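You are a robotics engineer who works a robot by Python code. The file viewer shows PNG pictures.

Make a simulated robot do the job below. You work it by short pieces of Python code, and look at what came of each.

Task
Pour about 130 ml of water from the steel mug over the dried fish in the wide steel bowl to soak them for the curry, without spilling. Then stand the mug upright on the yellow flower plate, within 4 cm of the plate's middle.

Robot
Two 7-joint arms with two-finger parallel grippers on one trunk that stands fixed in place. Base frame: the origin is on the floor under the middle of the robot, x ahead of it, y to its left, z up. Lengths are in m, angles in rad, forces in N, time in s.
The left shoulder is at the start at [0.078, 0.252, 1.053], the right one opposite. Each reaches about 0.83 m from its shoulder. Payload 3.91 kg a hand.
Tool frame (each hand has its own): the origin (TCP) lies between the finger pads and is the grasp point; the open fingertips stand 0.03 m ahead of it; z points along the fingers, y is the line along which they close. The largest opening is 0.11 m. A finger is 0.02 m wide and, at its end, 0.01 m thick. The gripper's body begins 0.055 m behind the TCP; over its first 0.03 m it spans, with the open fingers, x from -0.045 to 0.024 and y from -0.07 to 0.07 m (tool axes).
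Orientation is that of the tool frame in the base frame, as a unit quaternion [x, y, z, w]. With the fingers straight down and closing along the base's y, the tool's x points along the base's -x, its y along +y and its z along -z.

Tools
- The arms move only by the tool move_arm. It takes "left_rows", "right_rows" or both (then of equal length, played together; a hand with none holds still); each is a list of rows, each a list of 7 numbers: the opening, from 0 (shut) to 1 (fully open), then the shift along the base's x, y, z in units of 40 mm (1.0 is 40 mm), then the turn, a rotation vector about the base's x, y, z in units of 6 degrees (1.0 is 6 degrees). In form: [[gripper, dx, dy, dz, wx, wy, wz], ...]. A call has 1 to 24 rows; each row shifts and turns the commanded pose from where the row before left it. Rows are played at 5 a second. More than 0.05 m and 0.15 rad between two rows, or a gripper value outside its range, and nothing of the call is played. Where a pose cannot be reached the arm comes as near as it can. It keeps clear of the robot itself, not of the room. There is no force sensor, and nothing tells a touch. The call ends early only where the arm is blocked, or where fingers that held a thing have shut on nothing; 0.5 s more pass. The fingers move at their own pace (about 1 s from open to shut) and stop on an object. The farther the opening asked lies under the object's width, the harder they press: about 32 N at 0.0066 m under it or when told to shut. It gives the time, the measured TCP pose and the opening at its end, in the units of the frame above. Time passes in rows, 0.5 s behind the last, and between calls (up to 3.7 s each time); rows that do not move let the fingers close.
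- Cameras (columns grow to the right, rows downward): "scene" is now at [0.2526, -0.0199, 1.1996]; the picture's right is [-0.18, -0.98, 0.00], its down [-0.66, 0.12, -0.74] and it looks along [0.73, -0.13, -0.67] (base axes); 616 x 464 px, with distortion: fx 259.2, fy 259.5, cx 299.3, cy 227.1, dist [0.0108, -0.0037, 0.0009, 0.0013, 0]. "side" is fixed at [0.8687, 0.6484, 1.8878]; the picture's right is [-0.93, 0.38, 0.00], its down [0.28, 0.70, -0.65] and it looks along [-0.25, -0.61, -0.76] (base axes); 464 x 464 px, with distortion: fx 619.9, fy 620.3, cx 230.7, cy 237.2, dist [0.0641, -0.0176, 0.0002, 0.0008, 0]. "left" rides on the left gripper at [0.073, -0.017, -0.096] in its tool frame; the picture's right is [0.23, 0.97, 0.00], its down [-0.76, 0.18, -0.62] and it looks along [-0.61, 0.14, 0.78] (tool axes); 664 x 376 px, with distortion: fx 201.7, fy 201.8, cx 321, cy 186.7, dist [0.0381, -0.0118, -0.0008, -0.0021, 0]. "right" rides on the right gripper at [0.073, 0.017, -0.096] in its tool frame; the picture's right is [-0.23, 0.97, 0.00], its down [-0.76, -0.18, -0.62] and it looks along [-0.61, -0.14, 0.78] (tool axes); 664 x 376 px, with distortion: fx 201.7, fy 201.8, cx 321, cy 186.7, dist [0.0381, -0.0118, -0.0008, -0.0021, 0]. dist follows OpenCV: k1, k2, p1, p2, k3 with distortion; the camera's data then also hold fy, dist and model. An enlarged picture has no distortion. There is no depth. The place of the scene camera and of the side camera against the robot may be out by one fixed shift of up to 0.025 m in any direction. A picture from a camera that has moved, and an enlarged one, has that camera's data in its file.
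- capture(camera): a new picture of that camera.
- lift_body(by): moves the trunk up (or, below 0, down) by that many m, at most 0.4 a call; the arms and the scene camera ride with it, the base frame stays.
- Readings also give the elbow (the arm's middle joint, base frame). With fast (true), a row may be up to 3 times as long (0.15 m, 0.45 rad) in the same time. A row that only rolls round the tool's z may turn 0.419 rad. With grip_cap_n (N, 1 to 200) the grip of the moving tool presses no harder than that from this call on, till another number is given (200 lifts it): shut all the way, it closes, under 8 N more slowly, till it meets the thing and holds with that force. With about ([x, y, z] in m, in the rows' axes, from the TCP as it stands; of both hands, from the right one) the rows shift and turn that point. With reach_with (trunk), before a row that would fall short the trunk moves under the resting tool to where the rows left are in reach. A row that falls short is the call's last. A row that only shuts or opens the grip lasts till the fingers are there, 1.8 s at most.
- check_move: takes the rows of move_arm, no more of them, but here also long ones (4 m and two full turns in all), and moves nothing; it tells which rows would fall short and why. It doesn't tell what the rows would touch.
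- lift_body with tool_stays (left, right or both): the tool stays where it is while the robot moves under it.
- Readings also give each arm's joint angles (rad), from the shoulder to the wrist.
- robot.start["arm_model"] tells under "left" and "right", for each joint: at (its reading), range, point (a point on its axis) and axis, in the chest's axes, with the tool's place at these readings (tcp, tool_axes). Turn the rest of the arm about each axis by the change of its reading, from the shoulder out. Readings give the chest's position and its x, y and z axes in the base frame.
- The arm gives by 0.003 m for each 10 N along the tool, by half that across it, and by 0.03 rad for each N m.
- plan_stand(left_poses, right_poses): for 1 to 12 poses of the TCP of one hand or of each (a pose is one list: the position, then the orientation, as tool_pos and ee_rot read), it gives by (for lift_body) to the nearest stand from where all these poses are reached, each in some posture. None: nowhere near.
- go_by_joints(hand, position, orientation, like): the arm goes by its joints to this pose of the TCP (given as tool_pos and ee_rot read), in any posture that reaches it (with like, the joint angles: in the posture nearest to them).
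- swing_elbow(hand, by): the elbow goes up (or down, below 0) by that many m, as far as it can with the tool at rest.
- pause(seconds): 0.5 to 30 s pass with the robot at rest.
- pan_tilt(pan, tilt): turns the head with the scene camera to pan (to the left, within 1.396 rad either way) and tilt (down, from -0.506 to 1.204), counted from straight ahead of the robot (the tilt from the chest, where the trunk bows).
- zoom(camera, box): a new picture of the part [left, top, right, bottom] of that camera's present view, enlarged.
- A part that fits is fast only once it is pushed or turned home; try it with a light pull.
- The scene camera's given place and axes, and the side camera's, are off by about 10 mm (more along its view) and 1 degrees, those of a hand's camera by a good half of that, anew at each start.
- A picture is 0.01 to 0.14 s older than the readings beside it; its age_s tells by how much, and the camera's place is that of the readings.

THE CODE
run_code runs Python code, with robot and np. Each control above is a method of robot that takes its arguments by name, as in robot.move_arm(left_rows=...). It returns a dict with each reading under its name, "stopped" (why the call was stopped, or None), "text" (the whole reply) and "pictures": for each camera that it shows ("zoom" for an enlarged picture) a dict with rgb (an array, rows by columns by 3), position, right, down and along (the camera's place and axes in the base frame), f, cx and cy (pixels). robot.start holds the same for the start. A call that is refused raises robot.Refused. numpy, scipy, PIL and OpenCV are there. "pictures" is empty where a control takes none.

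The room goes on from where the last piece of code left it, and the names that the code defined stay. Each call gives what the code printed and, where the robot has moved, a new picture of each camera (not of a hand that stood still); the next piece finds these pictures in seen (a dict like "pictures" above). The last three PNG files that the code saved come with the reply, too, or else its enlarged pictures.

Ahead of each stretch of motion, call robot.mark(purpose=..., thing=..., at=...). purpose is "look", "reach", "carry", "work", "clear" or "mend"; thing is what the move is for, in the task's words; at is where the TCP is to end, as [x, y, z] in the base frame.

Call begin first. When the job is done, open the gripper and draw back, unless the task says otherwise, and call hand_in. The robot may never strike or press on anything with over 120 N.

Request:
begin()

```text
The code runs in /workdir/runs/start0.
time: 0.0
left_tool_pos: [0.509, 0.0231, 1.1119]
left_ee_rot: [0.0, 1.0, 0.001, 0.002]
left_grip_width: 0.11
left_joint angles: [2.456, 0.148, -1.236, 1.288, 1.785, -2.011, 1.241]
left_elbow: [0.395, 0.2723, 1.1621]
right_tool_pos: [0.3576, -0.2423, 1.1623]
right_ee_rot: [0.0, 1.0, 0.0, -0.001]
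right_grip_width: 0.11
right_joint angles: [0.3, 2.34, 0.956, 1.951, -0.674, 1.702, -2.21]
right_elbow: [0.1612, -0.4731, 1.2873]
trunk travel left (down, up): [-0.315, 0.199]
chest position: [0.0608, -0.0002, 1.0634]
chest axes: [[0.8405, -0.0002, -0.5419], [0.0002, 1.0, 0.0], [0.5419, -0.0001, 0.8405]]
head pan, tilt: [-0.176, 0.738]
at 0 s; pictures: scene, right, left, side
```

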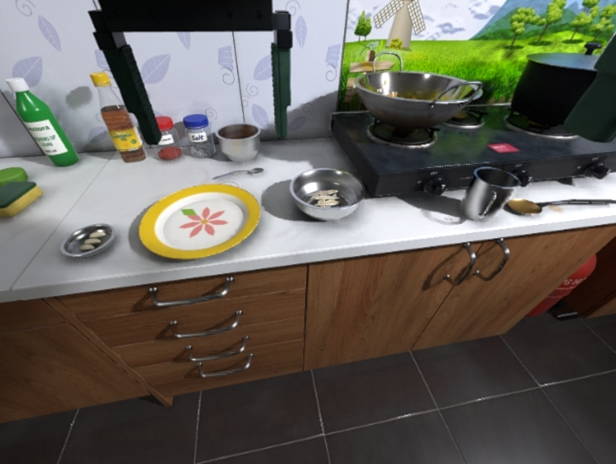

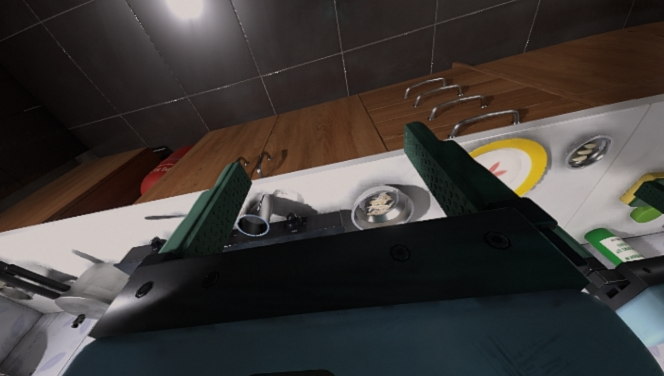

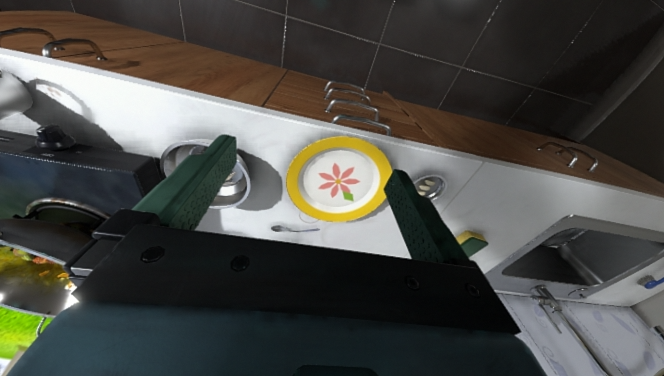

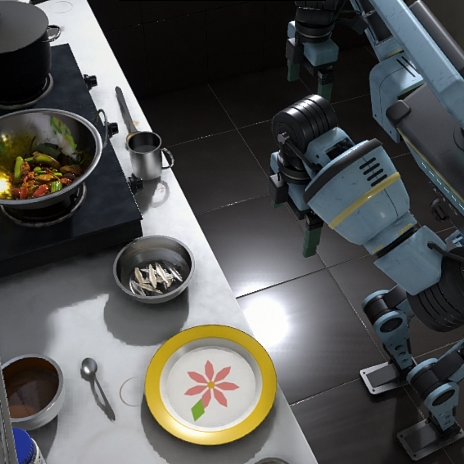

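```python
from PIL import Image
import json
print({k:v for k,v in robot.start.items() if k not in('pictures',)})
for k,p in robot.start['pictures'].items():
    print(k,{a:b for a,b in p.items() if a!='rgb'})
z1=robot.zoom(camera='scene',box=[440,150,550,232])
z2=robot.zoom(camera='side',box=[110,115,190,195])
z3=robot.zoom(camera='right',box=[210,180,320,250])
for z in (z1,z2,z3):
    p=z['pictures']['zoom'];print(p['rgb'].shape,{a:b for a,b in p.items() if a!='rgb'})
```

```text
{'stopped': None, 'text': 'time: 0.0\nleft_tool_pos: [0.509, 0.0231, 1.1119]\nleft_ee_rot: [0.0, 1.0, 0.001, 0.002]\nleft_grip_width: 0.11\nleft_joint angles: [2.456, 0.148, -1.236, 1.288, 1.785, -2.011, 1.241]\nleft_elbow: [0.395, 0.2723, 1.1621]\nright_tool_pos: [0.3576, -0.2423, 1.1623]\nright_ee_rot: [0.0, 1.0, 0.0, -0.001]\nright_grip_width: 0.11\nright_joint angles: [0.3, 2.34, 0.956, 1.951, -0.674, 1.702, -2.21]\nright_elbow: [0.1612, -0.4731, 1.2873]\ntrunk travel left (down, up): [-0.315, 0.199]\nchest position: [0.0608, -0.0002, 1.0634]\nchest axes: [[0.8405, -0.0002, -0.5419], [0.0002, 1.0, 0.0], [0.5419, -0.0001, 0.8405]]\nhead pan, tilt: [-0.176, 0.738]', 'time': 0.0, 'left_tool_pos': [0.509, 0.0231, 1.1119], 'left_ee_rot': [0.0, 1.0, 0.001, 0.002], 'left_grip_width': 0.11, 'left_joint angles': [2.456, 0.148, -1.236, 1.288, 1.785, -2.011, 1.241], 'left_elbow': [0.395, 0.2723, 1.1621], 'right_tool_pos': [0.3576, -0.2423, 1.1623], 'right_ee_rot': [0.0, 1.0, 0.0, -0.001], 'right_grip_width': 0.11, 'right_joint angles': [0.3, 2.34, 0.956, 1.951, -0.674, 1.702, -2.21], 'right_elbow': [0.1612, -0.4731, 1.2873], 'trunk travel left (down, up)': [-0.315, 0.199], 'chest position': [0.0608, -0.0002, 1.0634], 'chest axes': [[0.8405, -0.0002, -0.5419], [0.0002, 1.0, 0.0], [0.5419, -0.0001, 0.8405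]], 'head pan, tilt': [-0.176, 0.738], 'arm_model': {'left': {'at': [2.4562, 0.14888, -1.23639, 1.28875, 1.78495, -2.0101, 1.24041], 'range': [[-1.15192, 2.96706], [-0.40143, 2.56563], [-2.56563, 2.56563], [0.03491, 2.51327], [-2.86234, 2.86234], [-2.00713, 2.00713], [-3.00197, 3.00197]], 'point': [[0.02, 0.182, 0.0], [0.02, 0.252, 0.0], [0.0825, 0.2668, 0.0764], [0.2234, 0.2733, 0.2643], [0.2443, 0.2013, 0.3345], [0.2475, 0.0225, 0.4425], [0.2774, 0.0224, 0.3963]], 'axis': [[0.0, -1.0, 0.0], [-0.7742, 0.0, 0.633], [-0.626, -0.1483, -0.7656], [0.7621, -0.3246, -0.5602], [-0.0154, 0.8559, -0.5169], [-0.7945, -0.3243, -0.5135], [-0.543, 0.0005, 0.8398]], 'slides': [False, False, False, False, False, False, False], 'tcp': [0.3507, 0.0224, 0.2829], 'tool_axes': [[-0.8398, 0.0, -0.543], [0.0003, 1.0, -0.0004], [0.543, -0.0005, -0.8398]]}, 'right': {'at': [0.30002, 2.34066, 0.95714, 1.9518, -0.6737, 1.70257, -2.21028], 'range': [[-1.15192, 2.96706], [-0.40143, 2.56563], [-2.56563, 2.56563], [0.03491, 2.51327], [-2.86234, 2.86234], [-2.00713, 2.00713], [-3.00197, 3.00197]], 'point': [[0.02, -0.182, 0.0], [0.02, -0.252, 0.0], [-0.0005, -0.3237, 0.0664], [-0.0371, -0.4739, 0.2432], [0.0032, -0.4094, 0.3123], [0.0922, -0.2433, 0.4024], [0.1221, -0.2432, 0.3562]], 'axis': [[0.0, -1.0, 0.0], [-0.9553, 0.0, -0.2955], [-0.2057, -0.718, 0.6649], [-0.9032, 0.4008, 0.1535], [0.4262, 0.7952, 0.4313], [-0.6742, 0.5971, -0.4347], [0.542, 0.0001, -0.8404]], 'slides': [False, False, False, False, False, False, False], 'tcp': [0.1952, -0.2432, 0.2427], 'tool_axes': [[-0.8404, 0.0004, -0.542], [0.0003, 1.0, 0.0003], [0.542, 0.0001, -0.8404]]}}}
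scene {'position': array([ 0.2526, -0.0199,  1.1996]), 'right': array([-0.1764, -0.9843,  0.    ]), 'down': array([-0.6629,  0.1188, -0.7392]), 'along': array([ 0.7276, -0.1304, -0.6735]), 'f': 259.2, 'cx': 299.3, 'cy': 227.1, 'fy': 259.5, 'dist': array([ 0.0108, -0.0037,  0.0009,  0.0013,  0.    ]), 'model': 'radial', 'age_s': 0.03}
right {'position': array([ 0.2829, -0.2273,  1.2573]), 'right': array([0.2266, 0.974 , 0.0017]), 'down': array([ 0.7623, -0.1784,  0.6222]), 'along': array([ 0.6062, -0.1397, -0.7829]), 'f': 201.7, 'cx': 321.0, 'cy': 186.7, 'fy': 201.8, 'dist': array([ 0.0381, -0.0118, -0.0008, -0.0021,  0.    ]), 'model': 'radial', 'age_s': 0.017}
left {'position': array([0.4375, 0.0043, 1.2054]), 'right': array([-0.2272,  0.9739, -0.0023]), 'down': array([0.7614, 0.179 , 0.623 ]), 'along': array([ 0.6071,  0.1397, -0.7821]), 'f': 201.7, 'cx': 321.0, 'cy': 186.7, 'fy': 201.8, 'dist': array([ 0.0381, -0.0118, -0.0008, -0.0021,  0.    ]), 'model': 'radial', 'age_s': 0.033}
side {'position': array([0.8687, 0.6484, 1.8878]), 'right': array([-0.9268,  0.3756,  0.    ]), 'down': array([ 0.2843,  0.7014, -0.6536]), 'along': array([-0.2455, -0.6057, -0.7569]), 'f': 619.9, 'cx': 230.7, 'cy': 237.2, 'fy': 620.3, 'dist': array([ 0.0641, -0.0176,  0.0002,  0.0008,  0.    ]), 'model': 'radial', 'age_s': 0.026}
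(462, 616, 3) {'position': array([ 0.2526, -0.0199,  1.1996]), 'right': array([-0.1764, -0.9843,  0.    ]), 'down': array([-0.6629,  0.1188, -0.7392]), 'along': array([ 0.7276, -0.1304, -0.6735]), 'f': 1467.2, 'cx': -790.5, 'cy': 434.6, 'age_s': 0.03}
(464, 464, 3) {'position': array([0.8687, 0.6484, 1.8878]), 'right': array([-0.9268,  0.3756,  0.    ]), 'down': array([ 0.2843,  0.7014, -0.6536]), 'along': array([-0.2455, -0.6057, -0.7569]), 'f': 3606.0, 'cx': 700.4, 'cy': 708.5, 'age_s': 0.026}
(377, 664, 3) {'position': array([ 0.2829, -0.2273,  1.2573]), 'right': array([0.2266, 0.974 , 0.0017]), 'down': array([ 0.7623, -0.1784,  0.6222]), 'along': array([ 0.6062, -0.1397, -0.7829]), 'f': 1088.2, 'cx': 629.8, 'cy': 36.1, 'age_s': 0.017}
at 0 s; pictures: 002_zoom.png, 003_zoom.png, 004_zoom.png
```

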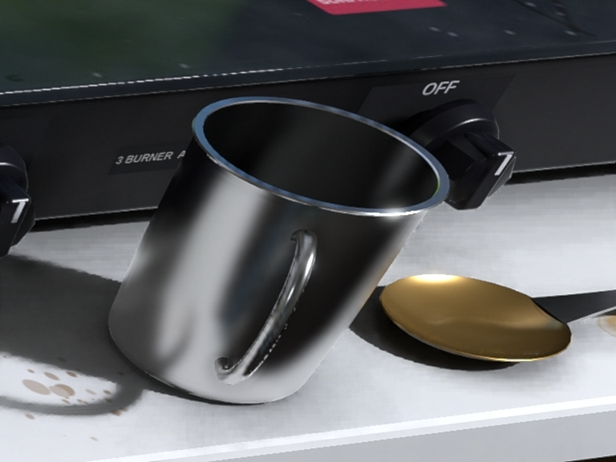

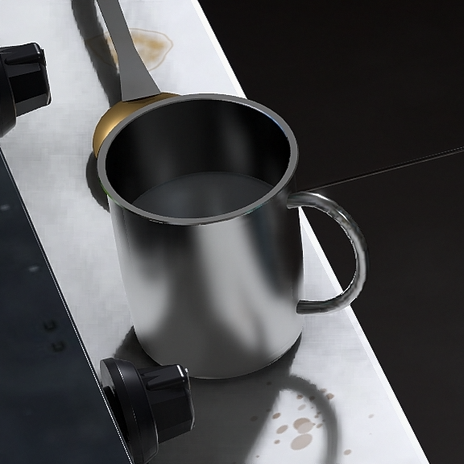

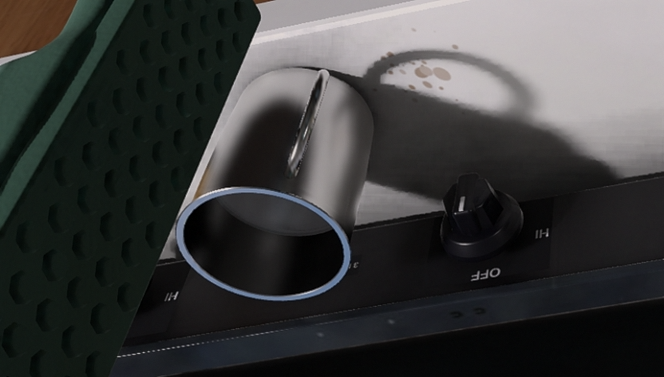

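```python
Z={}
Z['mug_scene']=z1['pictures']['zoom'];Z['mug_side']=z2['pictures']['zoom'];Z['mug_right']=z3['pictures']['zoom']
def zoom(name,cam,box):
    Z[name]=robot.zoom(camera=cam,box=box)['pictures']['zoom']; p=Z[name]
    print(name,p['rgb'].shape,p['f'],p['cx'],p['cy']); return p
zoom('bowl_scene','scene',[275,155,380,234])
zoom('bowl_side','side',[105,222,203,320])
zoom('bowl_right','right',[330,172,440,240])
```

```text
bowl_scene (462, 616, 3) 1517.4 143.3 421.6
bowl_side (464, 464, 3) 2941.9 595.2 71.8
bowl_right (377, 664, 3) 1119.1 -20.6 81.5
at 0 s; pictures: 005_zoom.png, 006_zoom.png, 007_zoom.png
```

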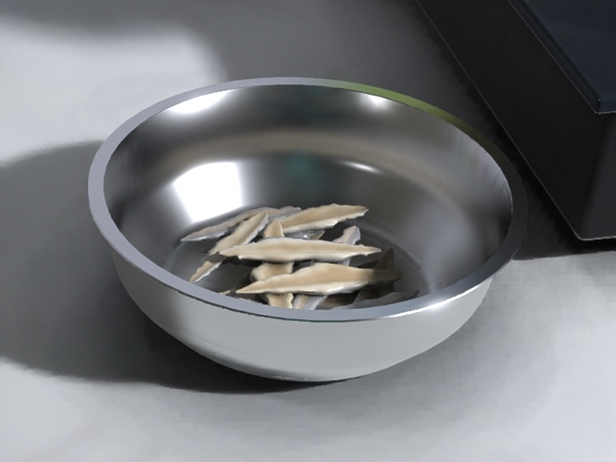

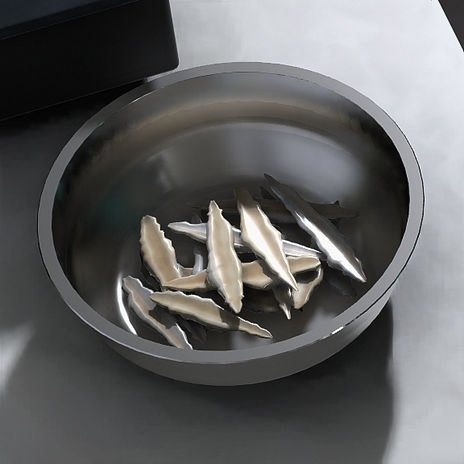

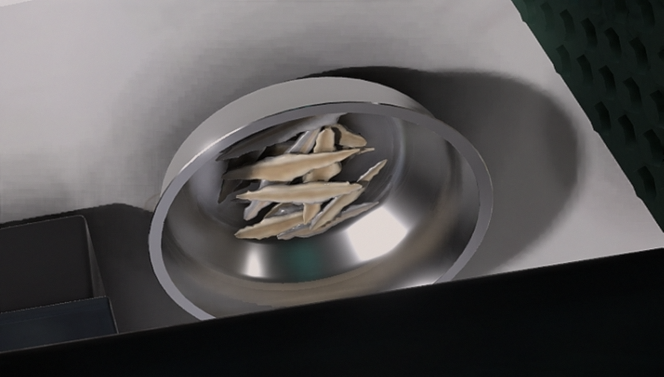

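```python
zoom('plate_scene','scene',[130,168,270,273])
zoom('plate_side','side',[135,310,285,460])
zoom('plate_left','left',[250,130,440,237])
```

```text
plate_scene (462, 616, 3) 1141.6 744.8 260.2
plate_side (464, 464, 3) 1921.7 295.9 -223.0
plate_left (377, 664, 3) 710.4 248.1 199.3
at 0 s; pictures: 008_zoom.png, 009_zoom.png, 010_zoom.png
```

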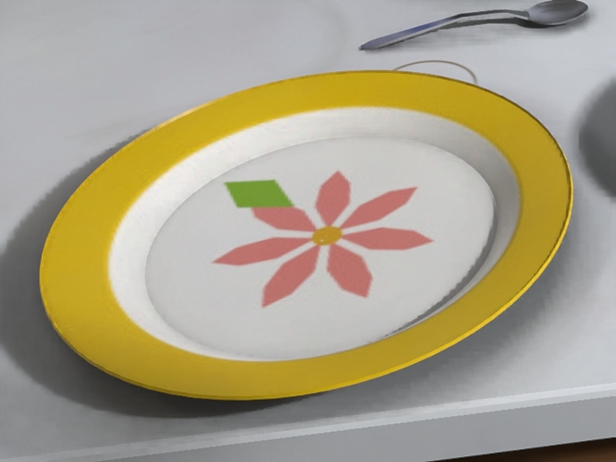

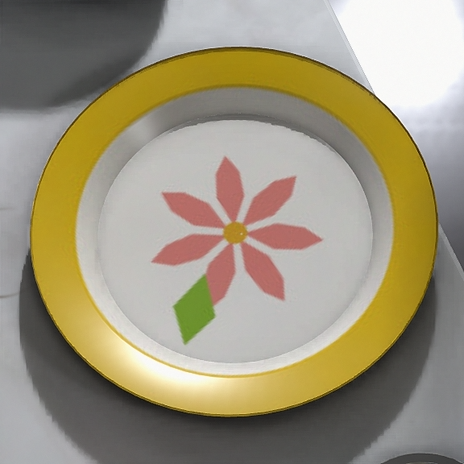

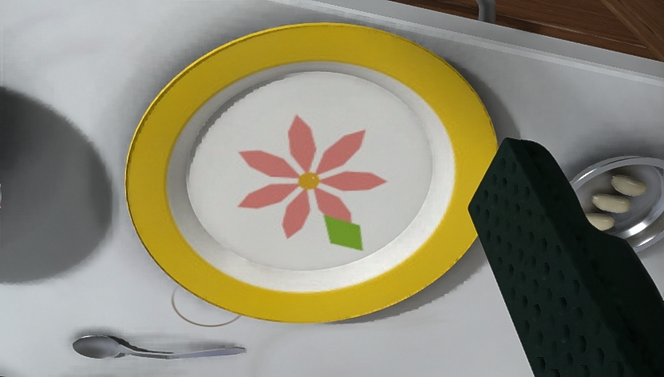

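```python
zoom('plate_right','right',[450,120,600,205])
zoom('mug_left','left',[0,60,160,150])
zoom('bowl_left','left',[130,125,290,215])
```

```text
plate_right (377, 664, 3) 905.8 -567.5 294.9
mug_left (377, 664, 3) 853.5 1323.6 523.8
bowl_left (377, 664, 3) 849.1 787.1 257.8
at 0 s; pictures: 011_zoom.png, 012_zoom.png, 013_zoom.png
```

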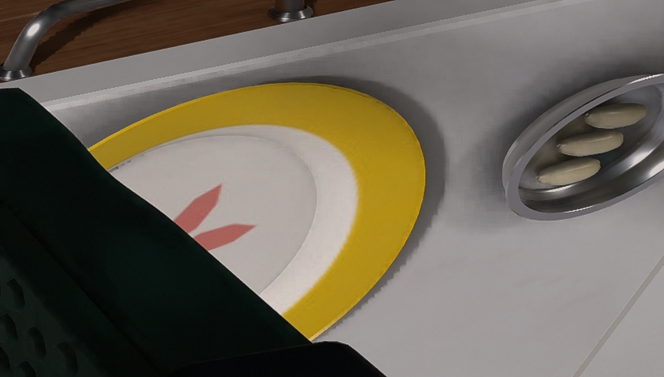

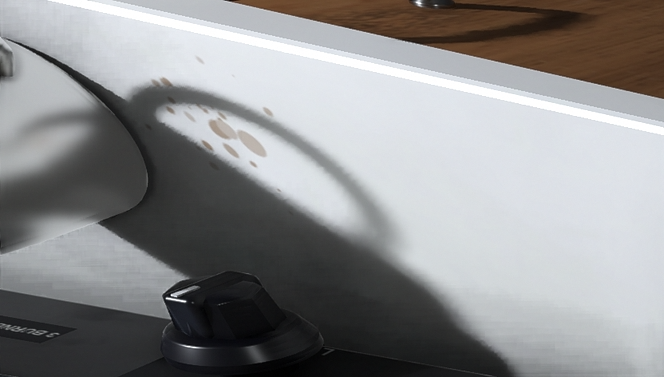

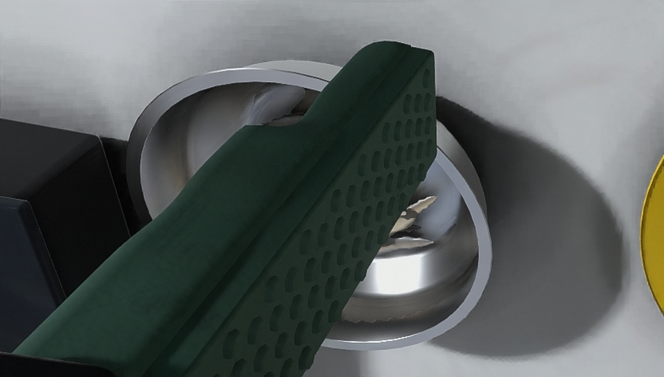

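```python
zoom('fing_side','side',[255,160,355,260])
zoom('fingR_side','side',[265,25,355,115])
zoom('fing_scene','scene',[90,0,310,165])
```

```text
fing_side (464, 464, 3) 2879.5 -112.3 358.0
fingR_side (464, 464, 3) 3209.3 -176.0 1091.4
fing_scene (462, 616, 3) 727.2 586.0 635.2
at 0 s; pictures: 014_zoom.png, 015_zoom.png, 016_zoom.png
```

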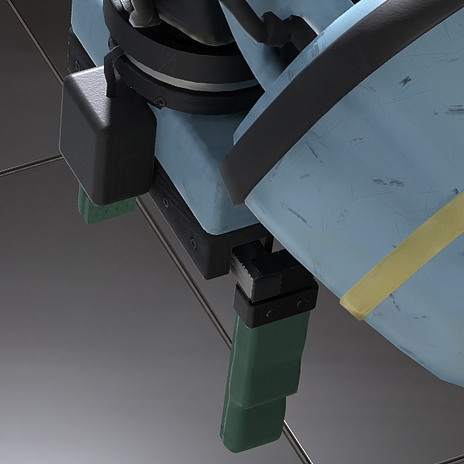

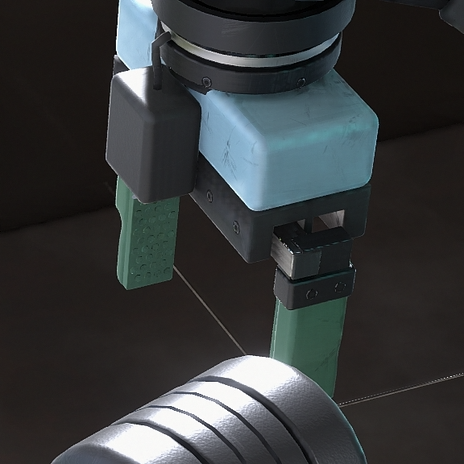

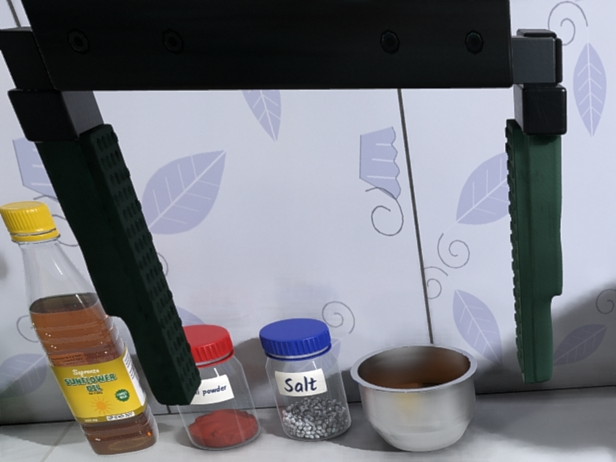

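```python
import cv2
from scipy.optimize import least_squares
from scipy.spatial.transform import Rotation as Rot
cams=['scene','side','left','right']
def camof(n): return n.split('_')[1]
def camRT(p,c):
    R=np.array([p['right'],p['down'],p['along']]).T
    U,_,Vt=np.linalg.svd(R);R=U@Vt
    return R@Rot.from_rotvec(c[3:]).as_matrix(), np.array(p['position'])+R@c[:3]
def proj(p,c,X):
    R,t=camRT(p,c);Y=(np.atleast_2d(X)-t)@R
    x=Y[:,0]/Y[:,2];y=Y[:,1]/Y[:,2]
    if 'dist' in p:
        k1,k2,p1,p2,k3=p['dist'];r2=x*x+y*y;d=1+k1*r2+k2*r2*r2
        x,y=x*d+2*p1*x*y+p2*(r2+2*x*x),y*d+p1*(r2+2*y*y)+2*p2*x*y
    return np.c_[p['f']*x+p['cx'],p.get('fy',p['f'])*y+p['cy']]
def ray(p,c,uv):
    R,t=camRT(p,c);uv=np.atleast_2d(uv).astype(float)
    d=np.c_[(uv[:,0]-p['cx'])/p['f'],(uv[:,1]-p['cy'])/p['f'],np.ones(len(uv))]@R.T
    return t,d
def onz(p,c,uv,z):
    t,d=ray(p,c,uv);return t+d*((z-t[2])/d[:,2])[:,None]
def circ(C,n=360):
    a=np.linspace(0,2*np.pi,n);return np.c_[C[0]+C[3]*np.cos(a),C[1]+C[3]*np.sin(a),np.full(n,C[2])]
def cdist(P,uv):
    uv=np.array(uv,float);A=P[:-1];B=P[1:];D=B-A
    W=uv[:,None]-A[None];s=np.clip((W*D).sum(2)/(D*D).sum(1),0,1)
    E=W-s[...,None]*D;d=np.linalg.norm(E,axis=2);i=d.argmin(1);k=np.arange(len(uv))
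    return d[k,i]*np.sign(D[i,0]*E[k,i,1]-D[i,1]*E[k,i,0])
pts={
'fc':{'plate_scene':(326,236),'plate_side':(235,233),'plate_left':(309,181)},
'leaf':{'plate_scene':(224,182),'plate_side':(185,345),'plate_left':(362,250)},
'P1':{'plate_scene':(339,170),'plate_side':(151,262),'plate_left':(288,239)},
'P2':{'plate_scene':(417,187),'plate_side':(161,193),'plate_left':(238,207)},
'P3':{'plate_scene':(433,240),'plate_side':(225,155),'plate_left':(238,152)},
'P4':{'plate_scene':(367,298),'plate_side':(296,176),'plate_left':(296,114)},
'P5':{'plate_scene':(262,307),'plate_side':(323,239),'plate_left':(366,129),'plate_right':(222,184)},
'P6':{'plate_scene':(213,263),'plate_side':(284,301),'plate_left':(387,182),'plate_right':(256,225)},
'A':{'mug_scene':(62,390),'mug_side':(304,426),'mug_right':(423,71),'mug_left':(222,129)},
'B':{'mug_scene':(36,386),'mug_side':(301,441),'mug_right':(441,73),'mug_left':(252,143)},
}
known=[('fing_scene',(538,381),(0.499,-0.0369,1.0819)),('fing_scene',(174,404),(0.499,0.0831,1.0819)),
('fing_side',(254,445),(0.509,0.0881,1.0819)),('fing_side',(111,217),(0.509,-0.0319,1.0819)),('fingR_side',(150,285),(0.3576,-0.2973,1.1323))]
circs={
'mug':{'mug_scene':[(192,127),(260,97),(330,106),(400,133),(449,186),(380,216),(300,204),(230,172)],
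 'mug_side':[(97,168),(130,112),(205,94),(270,110),(299,150),(270,201),(195,224),(130,210)],
 'mug_right':[(176,228),(240,187),(310,203),(352,255),(290,300),(220,286)]},
'bowl':{'bowl_scene':[(88,190),(150,108),(290,77),(430,104),(528,215),(470,288),(320,321),(170,285)],
 'bowl_side':[(38,220),(100,110),(235,62),(370,100),(424,200),(370,304),(215,364),(90,322)],
 'bowl_right':[(149,240),(210,147),(340,102),(450,128),(493,200),(460,272),(180,307)],
 'bowl_left':[(127,160),(170,92),(250,68),(492,260),(450,325),(370,350)]},
'plate':{'plate_scene':[(40,275),(150,130),(370,70),(573,195),(450,342),(250,400)],
 'plate_side':[(30,230),(235,47),(438,225),(235,416)],
 'plate_left':[(125,185),(320,22),(300,323),(480,97)],
 'plate_right':[(300,82),(426,175),(370,287)]}}
names=list(pts);cn=list(circs)
def unpack(x):
    C={c:x[6*i:6*i+6] for i,c in enumerate(cams)};o=24
    P={n:x[o+3*i:o+3*i+3] for i,n in enumerate(names)};o+=3*len(names)
    K={n:x[o+4*i:o+4*i+4] for i,n in enumerate(cn)}
    return C,P,K
def res(x):
    C,P,K=unpack(x);r=[]
    for c in cams:
        s=(0.014,0.014) if c in('scene','side') else (0.004,0.007)
        r+=list(C[c][:3]/s[0])+list(C[c][3:]/s[1])
    for n in names:
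        for im,uv in pts[n].items(): r+=list((proj(Z[im],C[camof(im)],P[n])[0]-uv)/1.2)
    for im,uv,X in known: r+=list((proj(Z[im],C[camof(im)],X)[0]-uv)/5)
    for n in cn:
        for im,uv in circs[n].items(): r+=list(cdist(proj(Z[im],C[camof(im)],circ(K[n])),uv)/1.5)
    return np.array(r)
x0=np.r_[np.zeros(24),np.tile([0.65,0.1,0.8],8),np.tile([0.62,-0.4,0.8],2),[0.62,-0.45,0.88,0.04],[0.68,-0.15,0.84,0.08],[0.65,0.1,0.8,0.12]]
s=least_squares(res,x0,loss='soft_l1',x_scale=0.01)
C,P,K=unpack(s.x)
np.set_printoptions(precision=4,suppress=True,linewidth=150)
print(C);print(P);print(K);print(np.round(s.fun,1))
def overlay(im,curves,c=None,scale=1.5):
    p=Z[im];I=cv2.resize(np.ascontiguousarray(p['rgb']),None,fx=scale,fy=scale,interpolation=cv2.INTER_CUBIC)
    for X in curves:
        for u in proj(p,C[camof(im)] if c is None else c,X):
            if abs(u).max()<5000: cv2.circle(I,tuple(np.round((u+.5)*scale-.5).astype(int).tolist()),1,(255,0,0),-1)
    return I
for im in ['mug_scene','mug_side','mug_right']:
    k=K['mug']
    Image.fromarray(overlay(im,[circ(k,60),circ([k[0],k[1],P['A'][2],k[3]-.002],60)],scale=2)).save('o_'+im+'.png')
```

```text
{'scene': array([-0.008 ,  0.0131,  0.0035,  0.0061,  0.0003, -0.0089]), 'side': array([-0.0037,  0.0062,  0.0163,  0.0046, -0.0032, -0.005 ]), 'left': array([ 0.0036, -0.0032, -0.0037,  0.0096,  0.0111,  0.0069]), 'right': array([-0.0002,  0.0014,  0.0064, -0.0024, -0.0019,  0.0099])}
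{'fc': array([0.6988, 0.116 , 0.8218]), 'leaf': array([0.7506, 0.1716, 0.8221]), 'P1': array([0.752 , 0.115 , 0.8219]), 'P2': array([0.7314, 0.074 , 0.8216]), 'P3': array([0.6862, 0.0643, 0.8226]), 'P4': array([0.6507, 0.0934, 0.8217]), 'P5': array([0.6514, 0.1395, 0.8225]), 'P6': array([0.6876, 0.1673, 0.8217]), 'A': array([ 0.6243, -0.419 ,  0.8167]), 'B': array([ 0.6282, -0.4104,  0.8164])}
{'mug': array([ 0.6387, -0.4909,  0.9085,  0.041 ]), 'bowl': array([ 0.721 , -0.1582,  0.8671,  0.0833]), 'plate': array([0.6987, 0.1157, 0.8397, 0.1208])}
[-0.6  0.9  0.2  0.4  0.  -0.6 -0.3  0.4  1.2  0.3 -0.2 -0.4  0.9 -0.8 -0.9  1.4  1.6  1.  -0.   0.3  1.6 -0.3 -0.3  1.4  0.3 -0.3  0.1  0.2  0.3
 -0.2  0.4  0.1 -0.1 -0.1  0.7  0.2 -0.6 -0.  -0.2 -0.1 -0.6 -0.4 -0.  -0.3  0.   0.1 -0.  -0.3  0.3 -0.  -0.  -0.   0.5  0.1  0.   0.1 -0.2 -0.2
  0.2  0.1  0.4  0.1  0.2  0.1 -0.3  0.5  0.4 -0.2 -0.3 -0.3 -0.   0.   0.1 -0.8 -0.3  0.2 -0.   0.4 -0.2 -1.2  0.2  0.4  0.4 -0.2 -0.   0.7  0.
 -0.   0.3  0.6 -0.2  0.1 -0.5  0.   0.6 -0.  -0.  -0.2  0.3  0.   0.2  0.3 -0.2 -0.2  0.6  0.5 -0.2  0.5  1.4  0.2  0.1  1.5 -0.4 -0.5  0.2  0.2
 -0.4 -0.8 -0.3 -0.3 -0.5  0.4  0.  -0.3 -0.  -1.2 -0.3 -0.2  0.3 -0.5  0.3 -0.9  0.3  0.1 -0.   0.1  0.8 -1.1  1.2 -0.5  0.2 -0.1  0.5 -0.5  0.5
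  0.9  0.6 -0.2 -1.5  0.7  0.7 -1.6  0.3 -0.3  0.6 -0.1  0.4 -1.8  0.5  0.1 -0.6 -0.2 -0.2  0.   0.6  0.2  0.2  0.1  0.2 -0.5]
at 0 s; pictures: o_mug_scene.png, o_mug_side.png, o_mug_right.png
```

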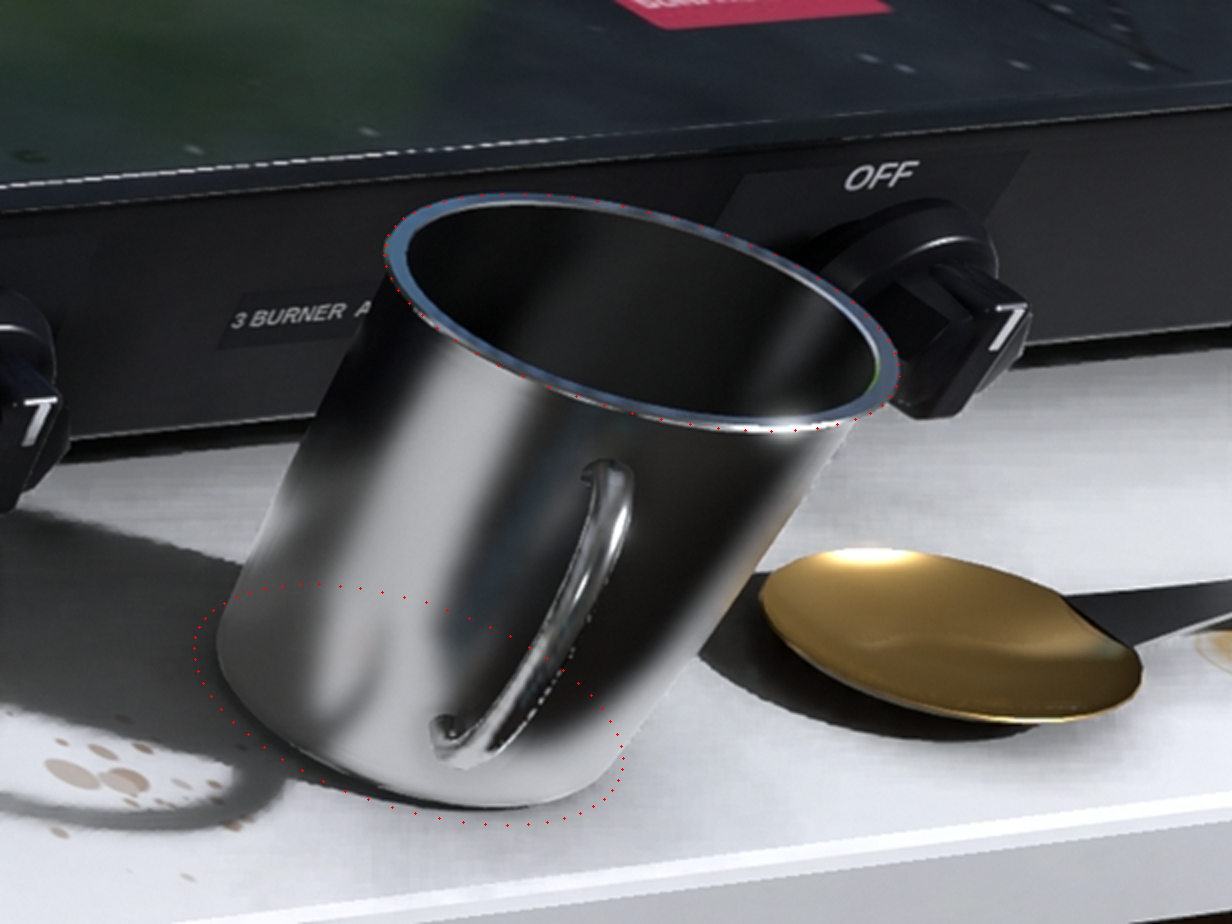

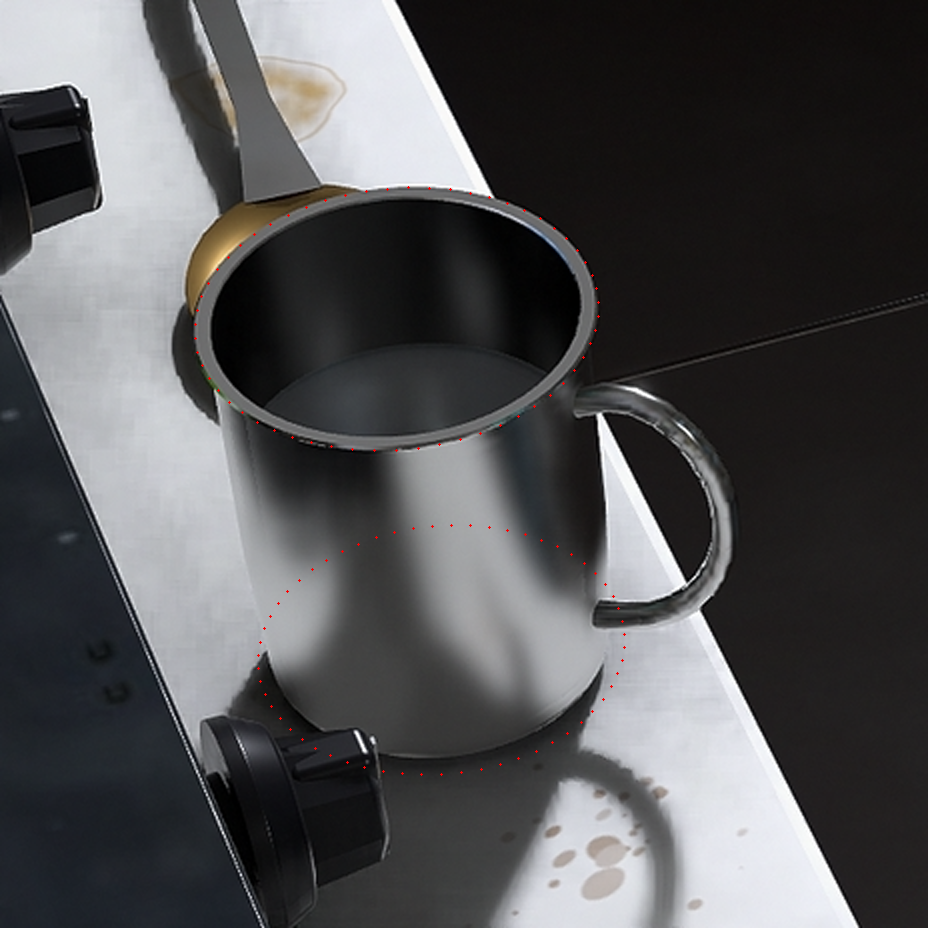

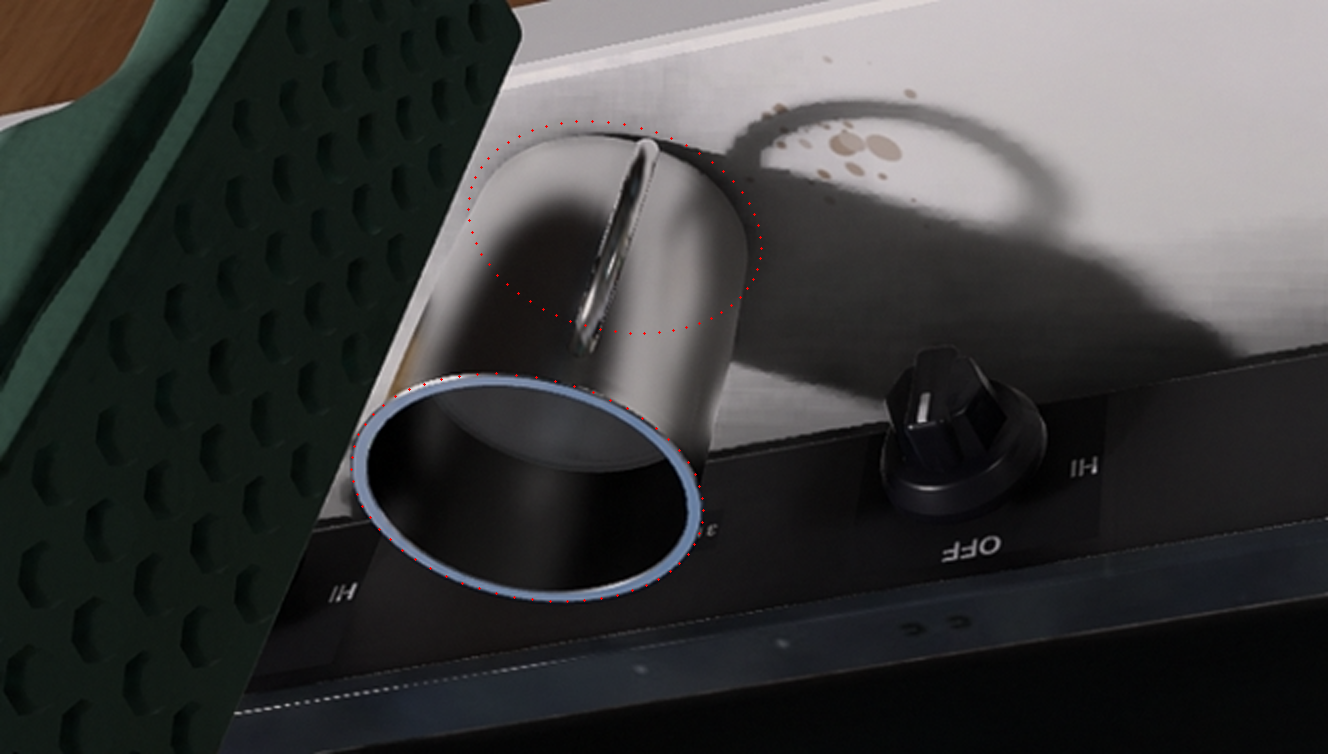

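```python
k=K['mug']
def h(uv): return (np.array(uv,float)+.5)/2-.5
inner={'mug_side':h([(211,330),(300,222),(410,198),(520,222),(581,305),(520,397),(390,437),(270,413)]),
'mug_right':h([(368,465),(480,384),(620,420),(686,510),(570,592),(440,560)]),
'mug_scene':h([(407,258),(520,203),(700,232),(877,370),(760,418),(540,368)])}
for im,uv in inner.items():
    X=onz(Z[im],C[camof(im)],uv,k[2]);print(im,np.linalg.norm(X[:,:2]-k[:2],axis=1))
water={'mug_side':h([(266,405),(320,364),(430,342),(500,349),(549,370)]),'mug_right':h([(436,402),(490,445),(590,471),(662,461)])}
for im,uv in water.items():
  for r in (0.0378,0.037,0.036):
    s2=least_squares(lambda z:cdist(proj(Z[im],C[camof(im)],circ([k[0],k[1],z[0],r])),uv),[0.86]);print(im,r,s2.x,k[2]-s2.x,s2.fun)
def tri(obs):
    A=np.zeros((3,3));b=np.zeros(3)
    for im,uv in obs.items():
        t,d=ray(Z[im],C[camof(im)],uv);d=d[0]/np.linalg.norm(d[0]);M=np.eye(3)-np.outer(d,d);A+=M;b+=M@t
    X=np.linalg.solve(A,b);return X,[np.round(proj(Z[im],C[camof(im)],X)[0]-uv,1) for im,uv in obs.items()]
print('h top',tri({'mug_scene':h((596,480)),'mug_side':h((577,404)),'mug_right':h((581,345))}))
print('h bot',tri({'mug_scene':h((446,730)),'mug_side':h((596,614))}))
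print('knob',tri({'mug_scene':h((50,402)),'mug_side':h((374,740)),'mug_right':h((925,395))}))
print('spoon',onz(Z['mug_scene'],C['scene'],h([(760,595),(1140,670),(880,550),(950,712)]),0.828))
print('edge',onz(Z['mug_scene'],C['scene'],h([(250,912),(1230,795)]),0.817))
print('stove corner',tri({'bowl_scene':(598,112),'bowl_right':(108,297),'bowl_left':(28,202)}))
zoom('mug2_side','side',[122,124,182,186])
zoom('mug2_right','right',[225,190,295,242])
zoom('stove_side','side',[0,60,220,300])
```

```text
mug_side [0.0377 0.0375 0.0376 0.0376 0.0376 0.0369 0.0372 0.0376]
mug_right [0.0372 0.0377 0.0366 0.037  0.0375 0.0366]
mug_scene [0.0372 0.0375 0.0384 0.0377 0.037  0.0358]
mug_side 0.0378 [0.8697] [0.0387] [-1.0552  0.4152 -0.5816  0.4817  0.747 ]
mug_side 0.037 [0.8706] [0.0379] [-0.7146  0.2519 -0.8847  0.4011  1.0908]
mug_side 0.036 [0.8717] [0.0368] [-0.2452  0.037  -1.2813  0.2963  1.561 ]
mug_right 0.0378 [0.8689] [0.0395] [-0.063  -0.1925 -0.1849  0.5404]
mug_right 0.037 [0.8697] [0.0387] [ 0.1574 -0.3773 -0.3665  0.7618]
mug_right 0.036 [0.8707] [0.0377] [ 0.4595 -0.6269 -0.6039  1.0598]
h top (array([ 0.6087, -0.4678,  0.8934]), [array([ 0.9, -0.8]), array([0.3, 1.2]), array([-0.3,  0.1])])
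h bot (array([ 0.6095, -0.4689,  0.8351]), [array([ 0.3, -0.2]), array([0. , 0.3])])
knob (array([ 0.6702, -0.4077,  0.873 ]), [array([-2.2,  7.2]), array([4.1, 2.2]), array([-2.2,  8.5])])
spoon [[ 0.6457 -0.5723  0.828 ]
 [ 0.611  -0.629   0.828 ]
 [ 0.6556 -0.6095  0.828 ]
 [ 0.6055 -0.5803  0.828 ]]
edge [[ 0.5856 -0.4193  0.817 ]
 [ 0.5846 -0.6315  0.817 ]]
stove corner (array([ 0.7099, -0.2648,  0.8959]), [array([-1.3, -0.8]), array([-0.6, -0.2]), array([-0.4, -0.6])])
mug2_side (464, 464, 3) 4657.4 822.3 847.8
mug2_right (377, 664, 3) 1466.4 771.4 -24.1
stove_side (464, 464, 3) 1203.7 455.5 342.1
at 0 s; pictures: 017_zoom.png, 018_zoom.png, 019_zoom.png
```

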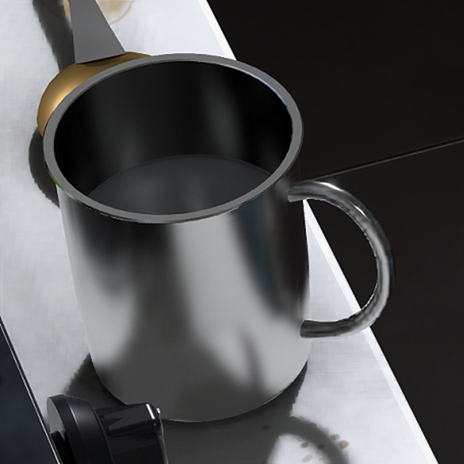

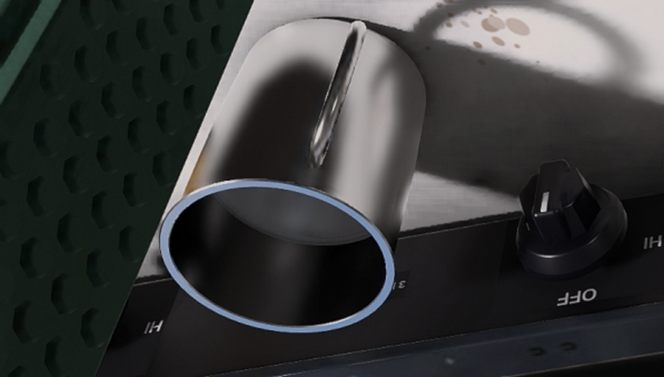

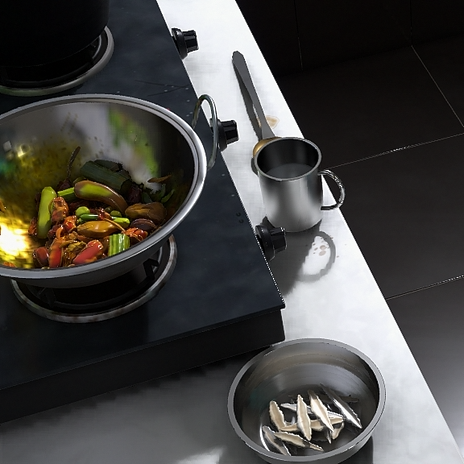

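```python
zoom('knob_scene','scene',[400,150,510,232])
zoom('wok_scene','scene',[335,50,495,170])
zoom('knob_side','side',[105,145,185,225])
```

```text
knob_scene (462, 616, 3) 1465.6 -566.5 434.6
wok_scene (462, 616, 3) 1000.8 -135.4 681.2
knob_side (464, 464, 3) 3602.4 728.8 534.5
at 0 s; pictures: 020_zoom.png, 021_zoom.png, 022_zoom.png
```

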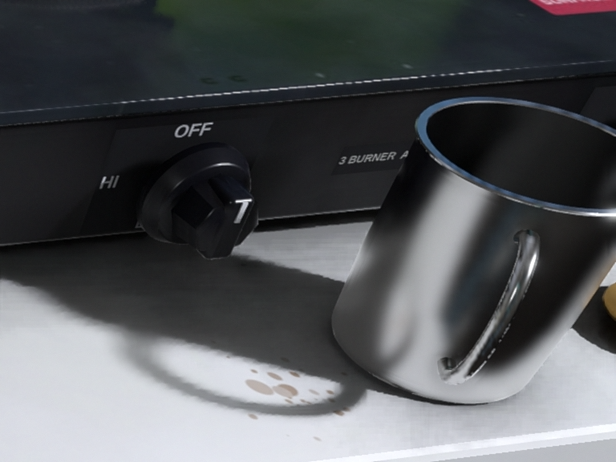

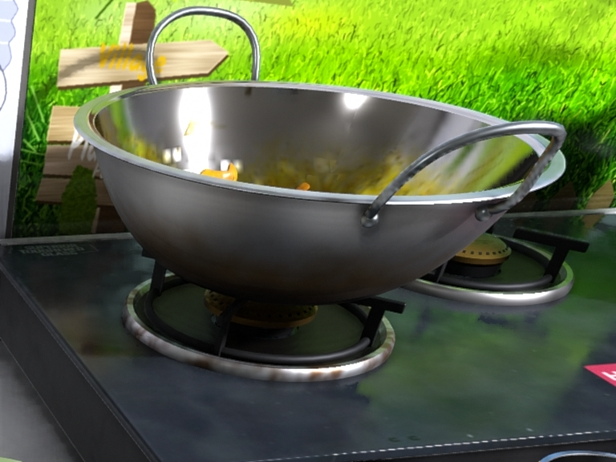

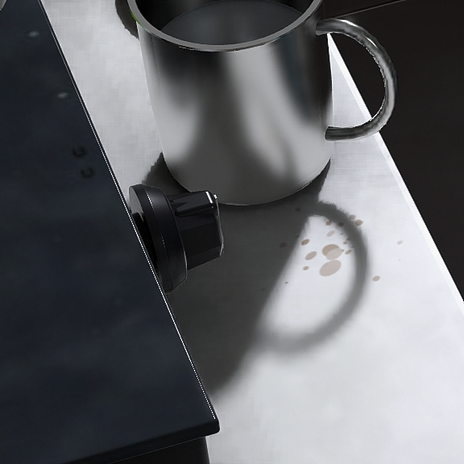

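```python
print('knob top front',tri({'knob_scene':(248,201),'knob_side':(214,197),'mug2_right':(544,211)}))
print('stove front',onz(Z['knob_side'],C['side'],[(217,428),(60,55)],0.896))
wk={'wok_scene':[(73,128),(150,86),(250,82),(400,96),(565,165),(450,202),(300,194),(150,167)],'stove_side':[(0,115),(90,93),(170,112),(207,165),(170,236),(50,279),(0,275)]}
s3=least_squares(lambda q:np.concatenate([cdist(proj(Z[im],C[camof(im)],circ(q)),uv) for im,uv in wk.items()]),[0.85,-0.4,1.0,0.14]);print('wok',s3.x,np.abs(s3.fun).max())
# mug silhouette -> radius at height (closest approach of ray to the axis)
def sil(im,uvs):
    t,d=ray(Z[im],C[camof(im)],uvs)
    for di in d:
        s_=((k[:2]-t[:2])@di[:2])/(di[:2]@di[:2]);X=t+s_*di;print(im,'z %.4f r %.4f'%(X[2],np.linalg.norm(X[:2]-k[:2])))
sil('mug_scene',h([(375,300),(330,382),(280,475),(245,555),(222,618),(835,455),(770,555),(700,652),(640,738)]))
sil('mug_side',h([(216,405),(230,480),(245,560),(262,635),(604,470),(608,560),(606,650)]))
sil('mug_right',h([(715,420),(735,350),(747,270),(420,340),(450,260),(475,205)]))
# handle outer profile in its plane
hd=np.array([0.6091,-0.4683])-k[:2];hd/=np.linalg.norm(hd);print('handle az',np.degrees(np.arctan2(hd[1],hd[0])))
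nrm=np.array([-hd[1],hd[0],0]);t,d=ray(Z['mug_side'],C['side'],h([(620,383),(680,408),(720,455),(737,520),(725,580),(690,618),(640,627)]))
for di in d:
    X=t+di*((np.r_[k[:3]]-t)@nrm)/(di@nrm);print('handle r %.4f z %.4f'%((X[:2]-k[:2])@hd,X[2]))
```

```text
knob top front (array([ 0.6722, -0.4081,  0.8746]), [array([-2.6,  0.8]), array([ 0.3, -1.2]), array([-1.2,  0.3])])
stove front [[ 0.7105 -0.2661  0.896 ]
 [ 0.7113 -0.4884  0.896 ]]
wok [ 0.8921 -0.4062  1.025   0.1456] 3.652487962464846
mug_scene z 0.8955 r 0.0380
mug_scene z 0.8770 r 0.0384
mug_scene z 0.8551 r 0.0387
mug_scene z 0.8358 r 0.0376
mug_scene z 0.8204 r 0.0360
mug_scene z 0.8945 r 0.0390
mug_scene z 0.8727 r 0.0392
mug_scene z 0.8498 r 0.0385
mug_scene z 0.8285 r 0.0381
mug_side z 0.8918 r 0.0389
mug_side z 0.8713 r 0.0386
mug_side z 0.8490 r 0.0381
mug_side z 0.8275 r 0.0371
mug_side z 0.8621 r 0.0385
mug_side z 0.8369 r 0.0373
mug_side z 0.8113 r 0.0348
mug_right z 0.8746 r 0.0380
mug_right z 0.8499 r 0.0386
mug_right z 0.8200 r 0.0365
mug_right z 0.8741 r 0.0362
mug_right z 0.8460 r 0.0369
mug_right z 0.8247 r 0.0363
handle az 142.6161640723647
handle r 0.0478 z 0.9018
handle r 0.0604 z 0.8981
handle r 0.0682 z 0.8873
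handle r 0.0707 z 0.8702
handle r 0.0667 z 0.8526
handle r 0.0580 z 0.8397
handle r 0.0465 z 0.8342
at 0 s; pictures: none, as the robot has not moved
```

```python
AM=robot.start['arm_model']['right'];q_at=np.array(AM['at']);rng=np.array(AM['range'])
chestp=np.array(robot.start['chest position']);chestR=np.array(robot.start['chest axes']).T
def fk(q,pts=False):
    R=np.eye(3);t=np.zeros(3);PP=[]
    for i in range(7):
        a=np.array(AM['axis'][i]);p=np.array(AM['point'][i]);PP.append(chestp+chestR@(R@p+t))
        Ri=Rot.from_rotvec(a/np.linalg.norm(a)*(q[i]-q_at[i])).as_matrix()
        t=R@(p-Ri@p)+t;R=R@Ri
    pos=chestp+chestR@(R@np.array(AM['tcp'])+t);Rt=chestR@R@np.array(AM['tool_axes']).T
    return (pos,Rt,np.array(PP)) if pts else (pos,Rt)
print(fk(q_at,True))
def ik(pos,R,q0,w=0.003):
    def f(q):
        p,Rt=fk(q);return np.r_[(p-pos),0.3*Rot.from_matrix(Rt@R.T).as_rotvec(),w*(q-q0)]
    s=least_squares(f,np.clip(q0,rng[:,0]+.021,rng[:,1]-.021),bounds=(rng[:,0]+.02,rng[:,1]-.02));return s.x,np.linalg.norm(s.fun[:6])
def ori(az,p):
    az,p=np.radians([az,p]);z=np.array([np.cos(p)*np.cos(az),np.cos(p)*np.sin(az),-np.sin(p)]);x=np.array([np.sin(p)*np.cos(az),np.sin(p)*np.sin(az),np.cos(p)])
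    return np.c_[x,np.cross(z,x),z]
Rg=ori(-20,28);cg=np.array([k[0],k[1],0.873]);pg=cg-0.012*Rg[:,2]
rs=np.random.RandomState(0)
for i in range(16):
    q,e=ik(pg,Rg,q_at if i==0 else rs.uniform(rng[:,0],rng[:,1]),0.001)
    if e<0.003: print(q,round(e,4),fk(q,True)[2][3])
```

```text
(array([ 0.3563, -0.2435,  1.1616]), array([[-1.0001,  0.0006,  0.0001],
       [ 0.0006,  1.    ,  0.0001],
       [-0.0001,  0.0001, -1.0001]]), array([[ 0.0776, -0.1822,  1.0526],
       [ 0.0776, -0.2522,  1.0526],
       [ 0.0963, -0.3239,  1.1195],
       [ 0.1613, -0.4741,  1.2879],
       [ 0.2326, -0.4096,  1.3242],
       [ 0.3563, -0.2436,  1.3517],
       [ 0.3564, -0.2435,  1.2966]]))
[ 0.9691  0.8527 -0.1692  1.8228 -2.8423  1.118   0.6907] 0.0 [ 0.1908 -0.4995  0.8585]
[ 1.2596 -0.1481  0.7256  1.8226 -0.0987 -1.248   2.6191] 0.0 [ 0.3056 -0.2228  0.81  ]
[ 1.2321  1.1623 -0.6862  1.8228  0.3625 -0.9988 -2.0562] 0.0 [ 0.1875 -0.5501  0.9485]
[ 1.2072  1.1496 -0.6497  1.8228  0.3607 -1.0049 -2.0754] 0.0 [ 0.1872 -0.5485  0.9438]
[ 0.9742  0.4403  0.1859  1.8227  0.1662 -1.223  -2.9198] 0.0 [ 0.2214 -0.399   0.7891]
[ 0.9877  0.9078 -0.2315  1.8228  0.3129 -1.1003 -2.3862] 0.0 [ 0.189  -0.5103  0.8719]
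[ 1.1602  1.1225 -0.5786  1.8227 -2.785   1.0168  1.0262] 0.0 [ 0.1866 -0.545   0.9341]
[ 0.9516  0.7412 -0.061   1.8228  0.268  -1.1523 -2.5783] 0.0 [ 0.1966 -0.4755  0.8344]
[ 2.6906 -0.0356  2.5456  1.8227 -0.3019 -0.7565  0.7024] 0.0 [ 0.375  -0.2572  1.2047]
[-0.2306  2.5456 -0.0631  1.823   0.0647 -0.6584 -0.4284] 0.0 [ 0.2958 -0.4406  1.2215]
[ 1.1935  1.142  -0.629   1.8228  0.3596 -1.0084 -2.0868] 0.0 [ 0.1871 -0.5475  0.941 ]
[ 2.2778 -0.3814  1.9912  1.8225  2.7697  0.9547 -1.7202] 0.0 [ 0.3954 -0.1538  1.0832]
at 0 s; pictures: none, as the robot has not moved
```

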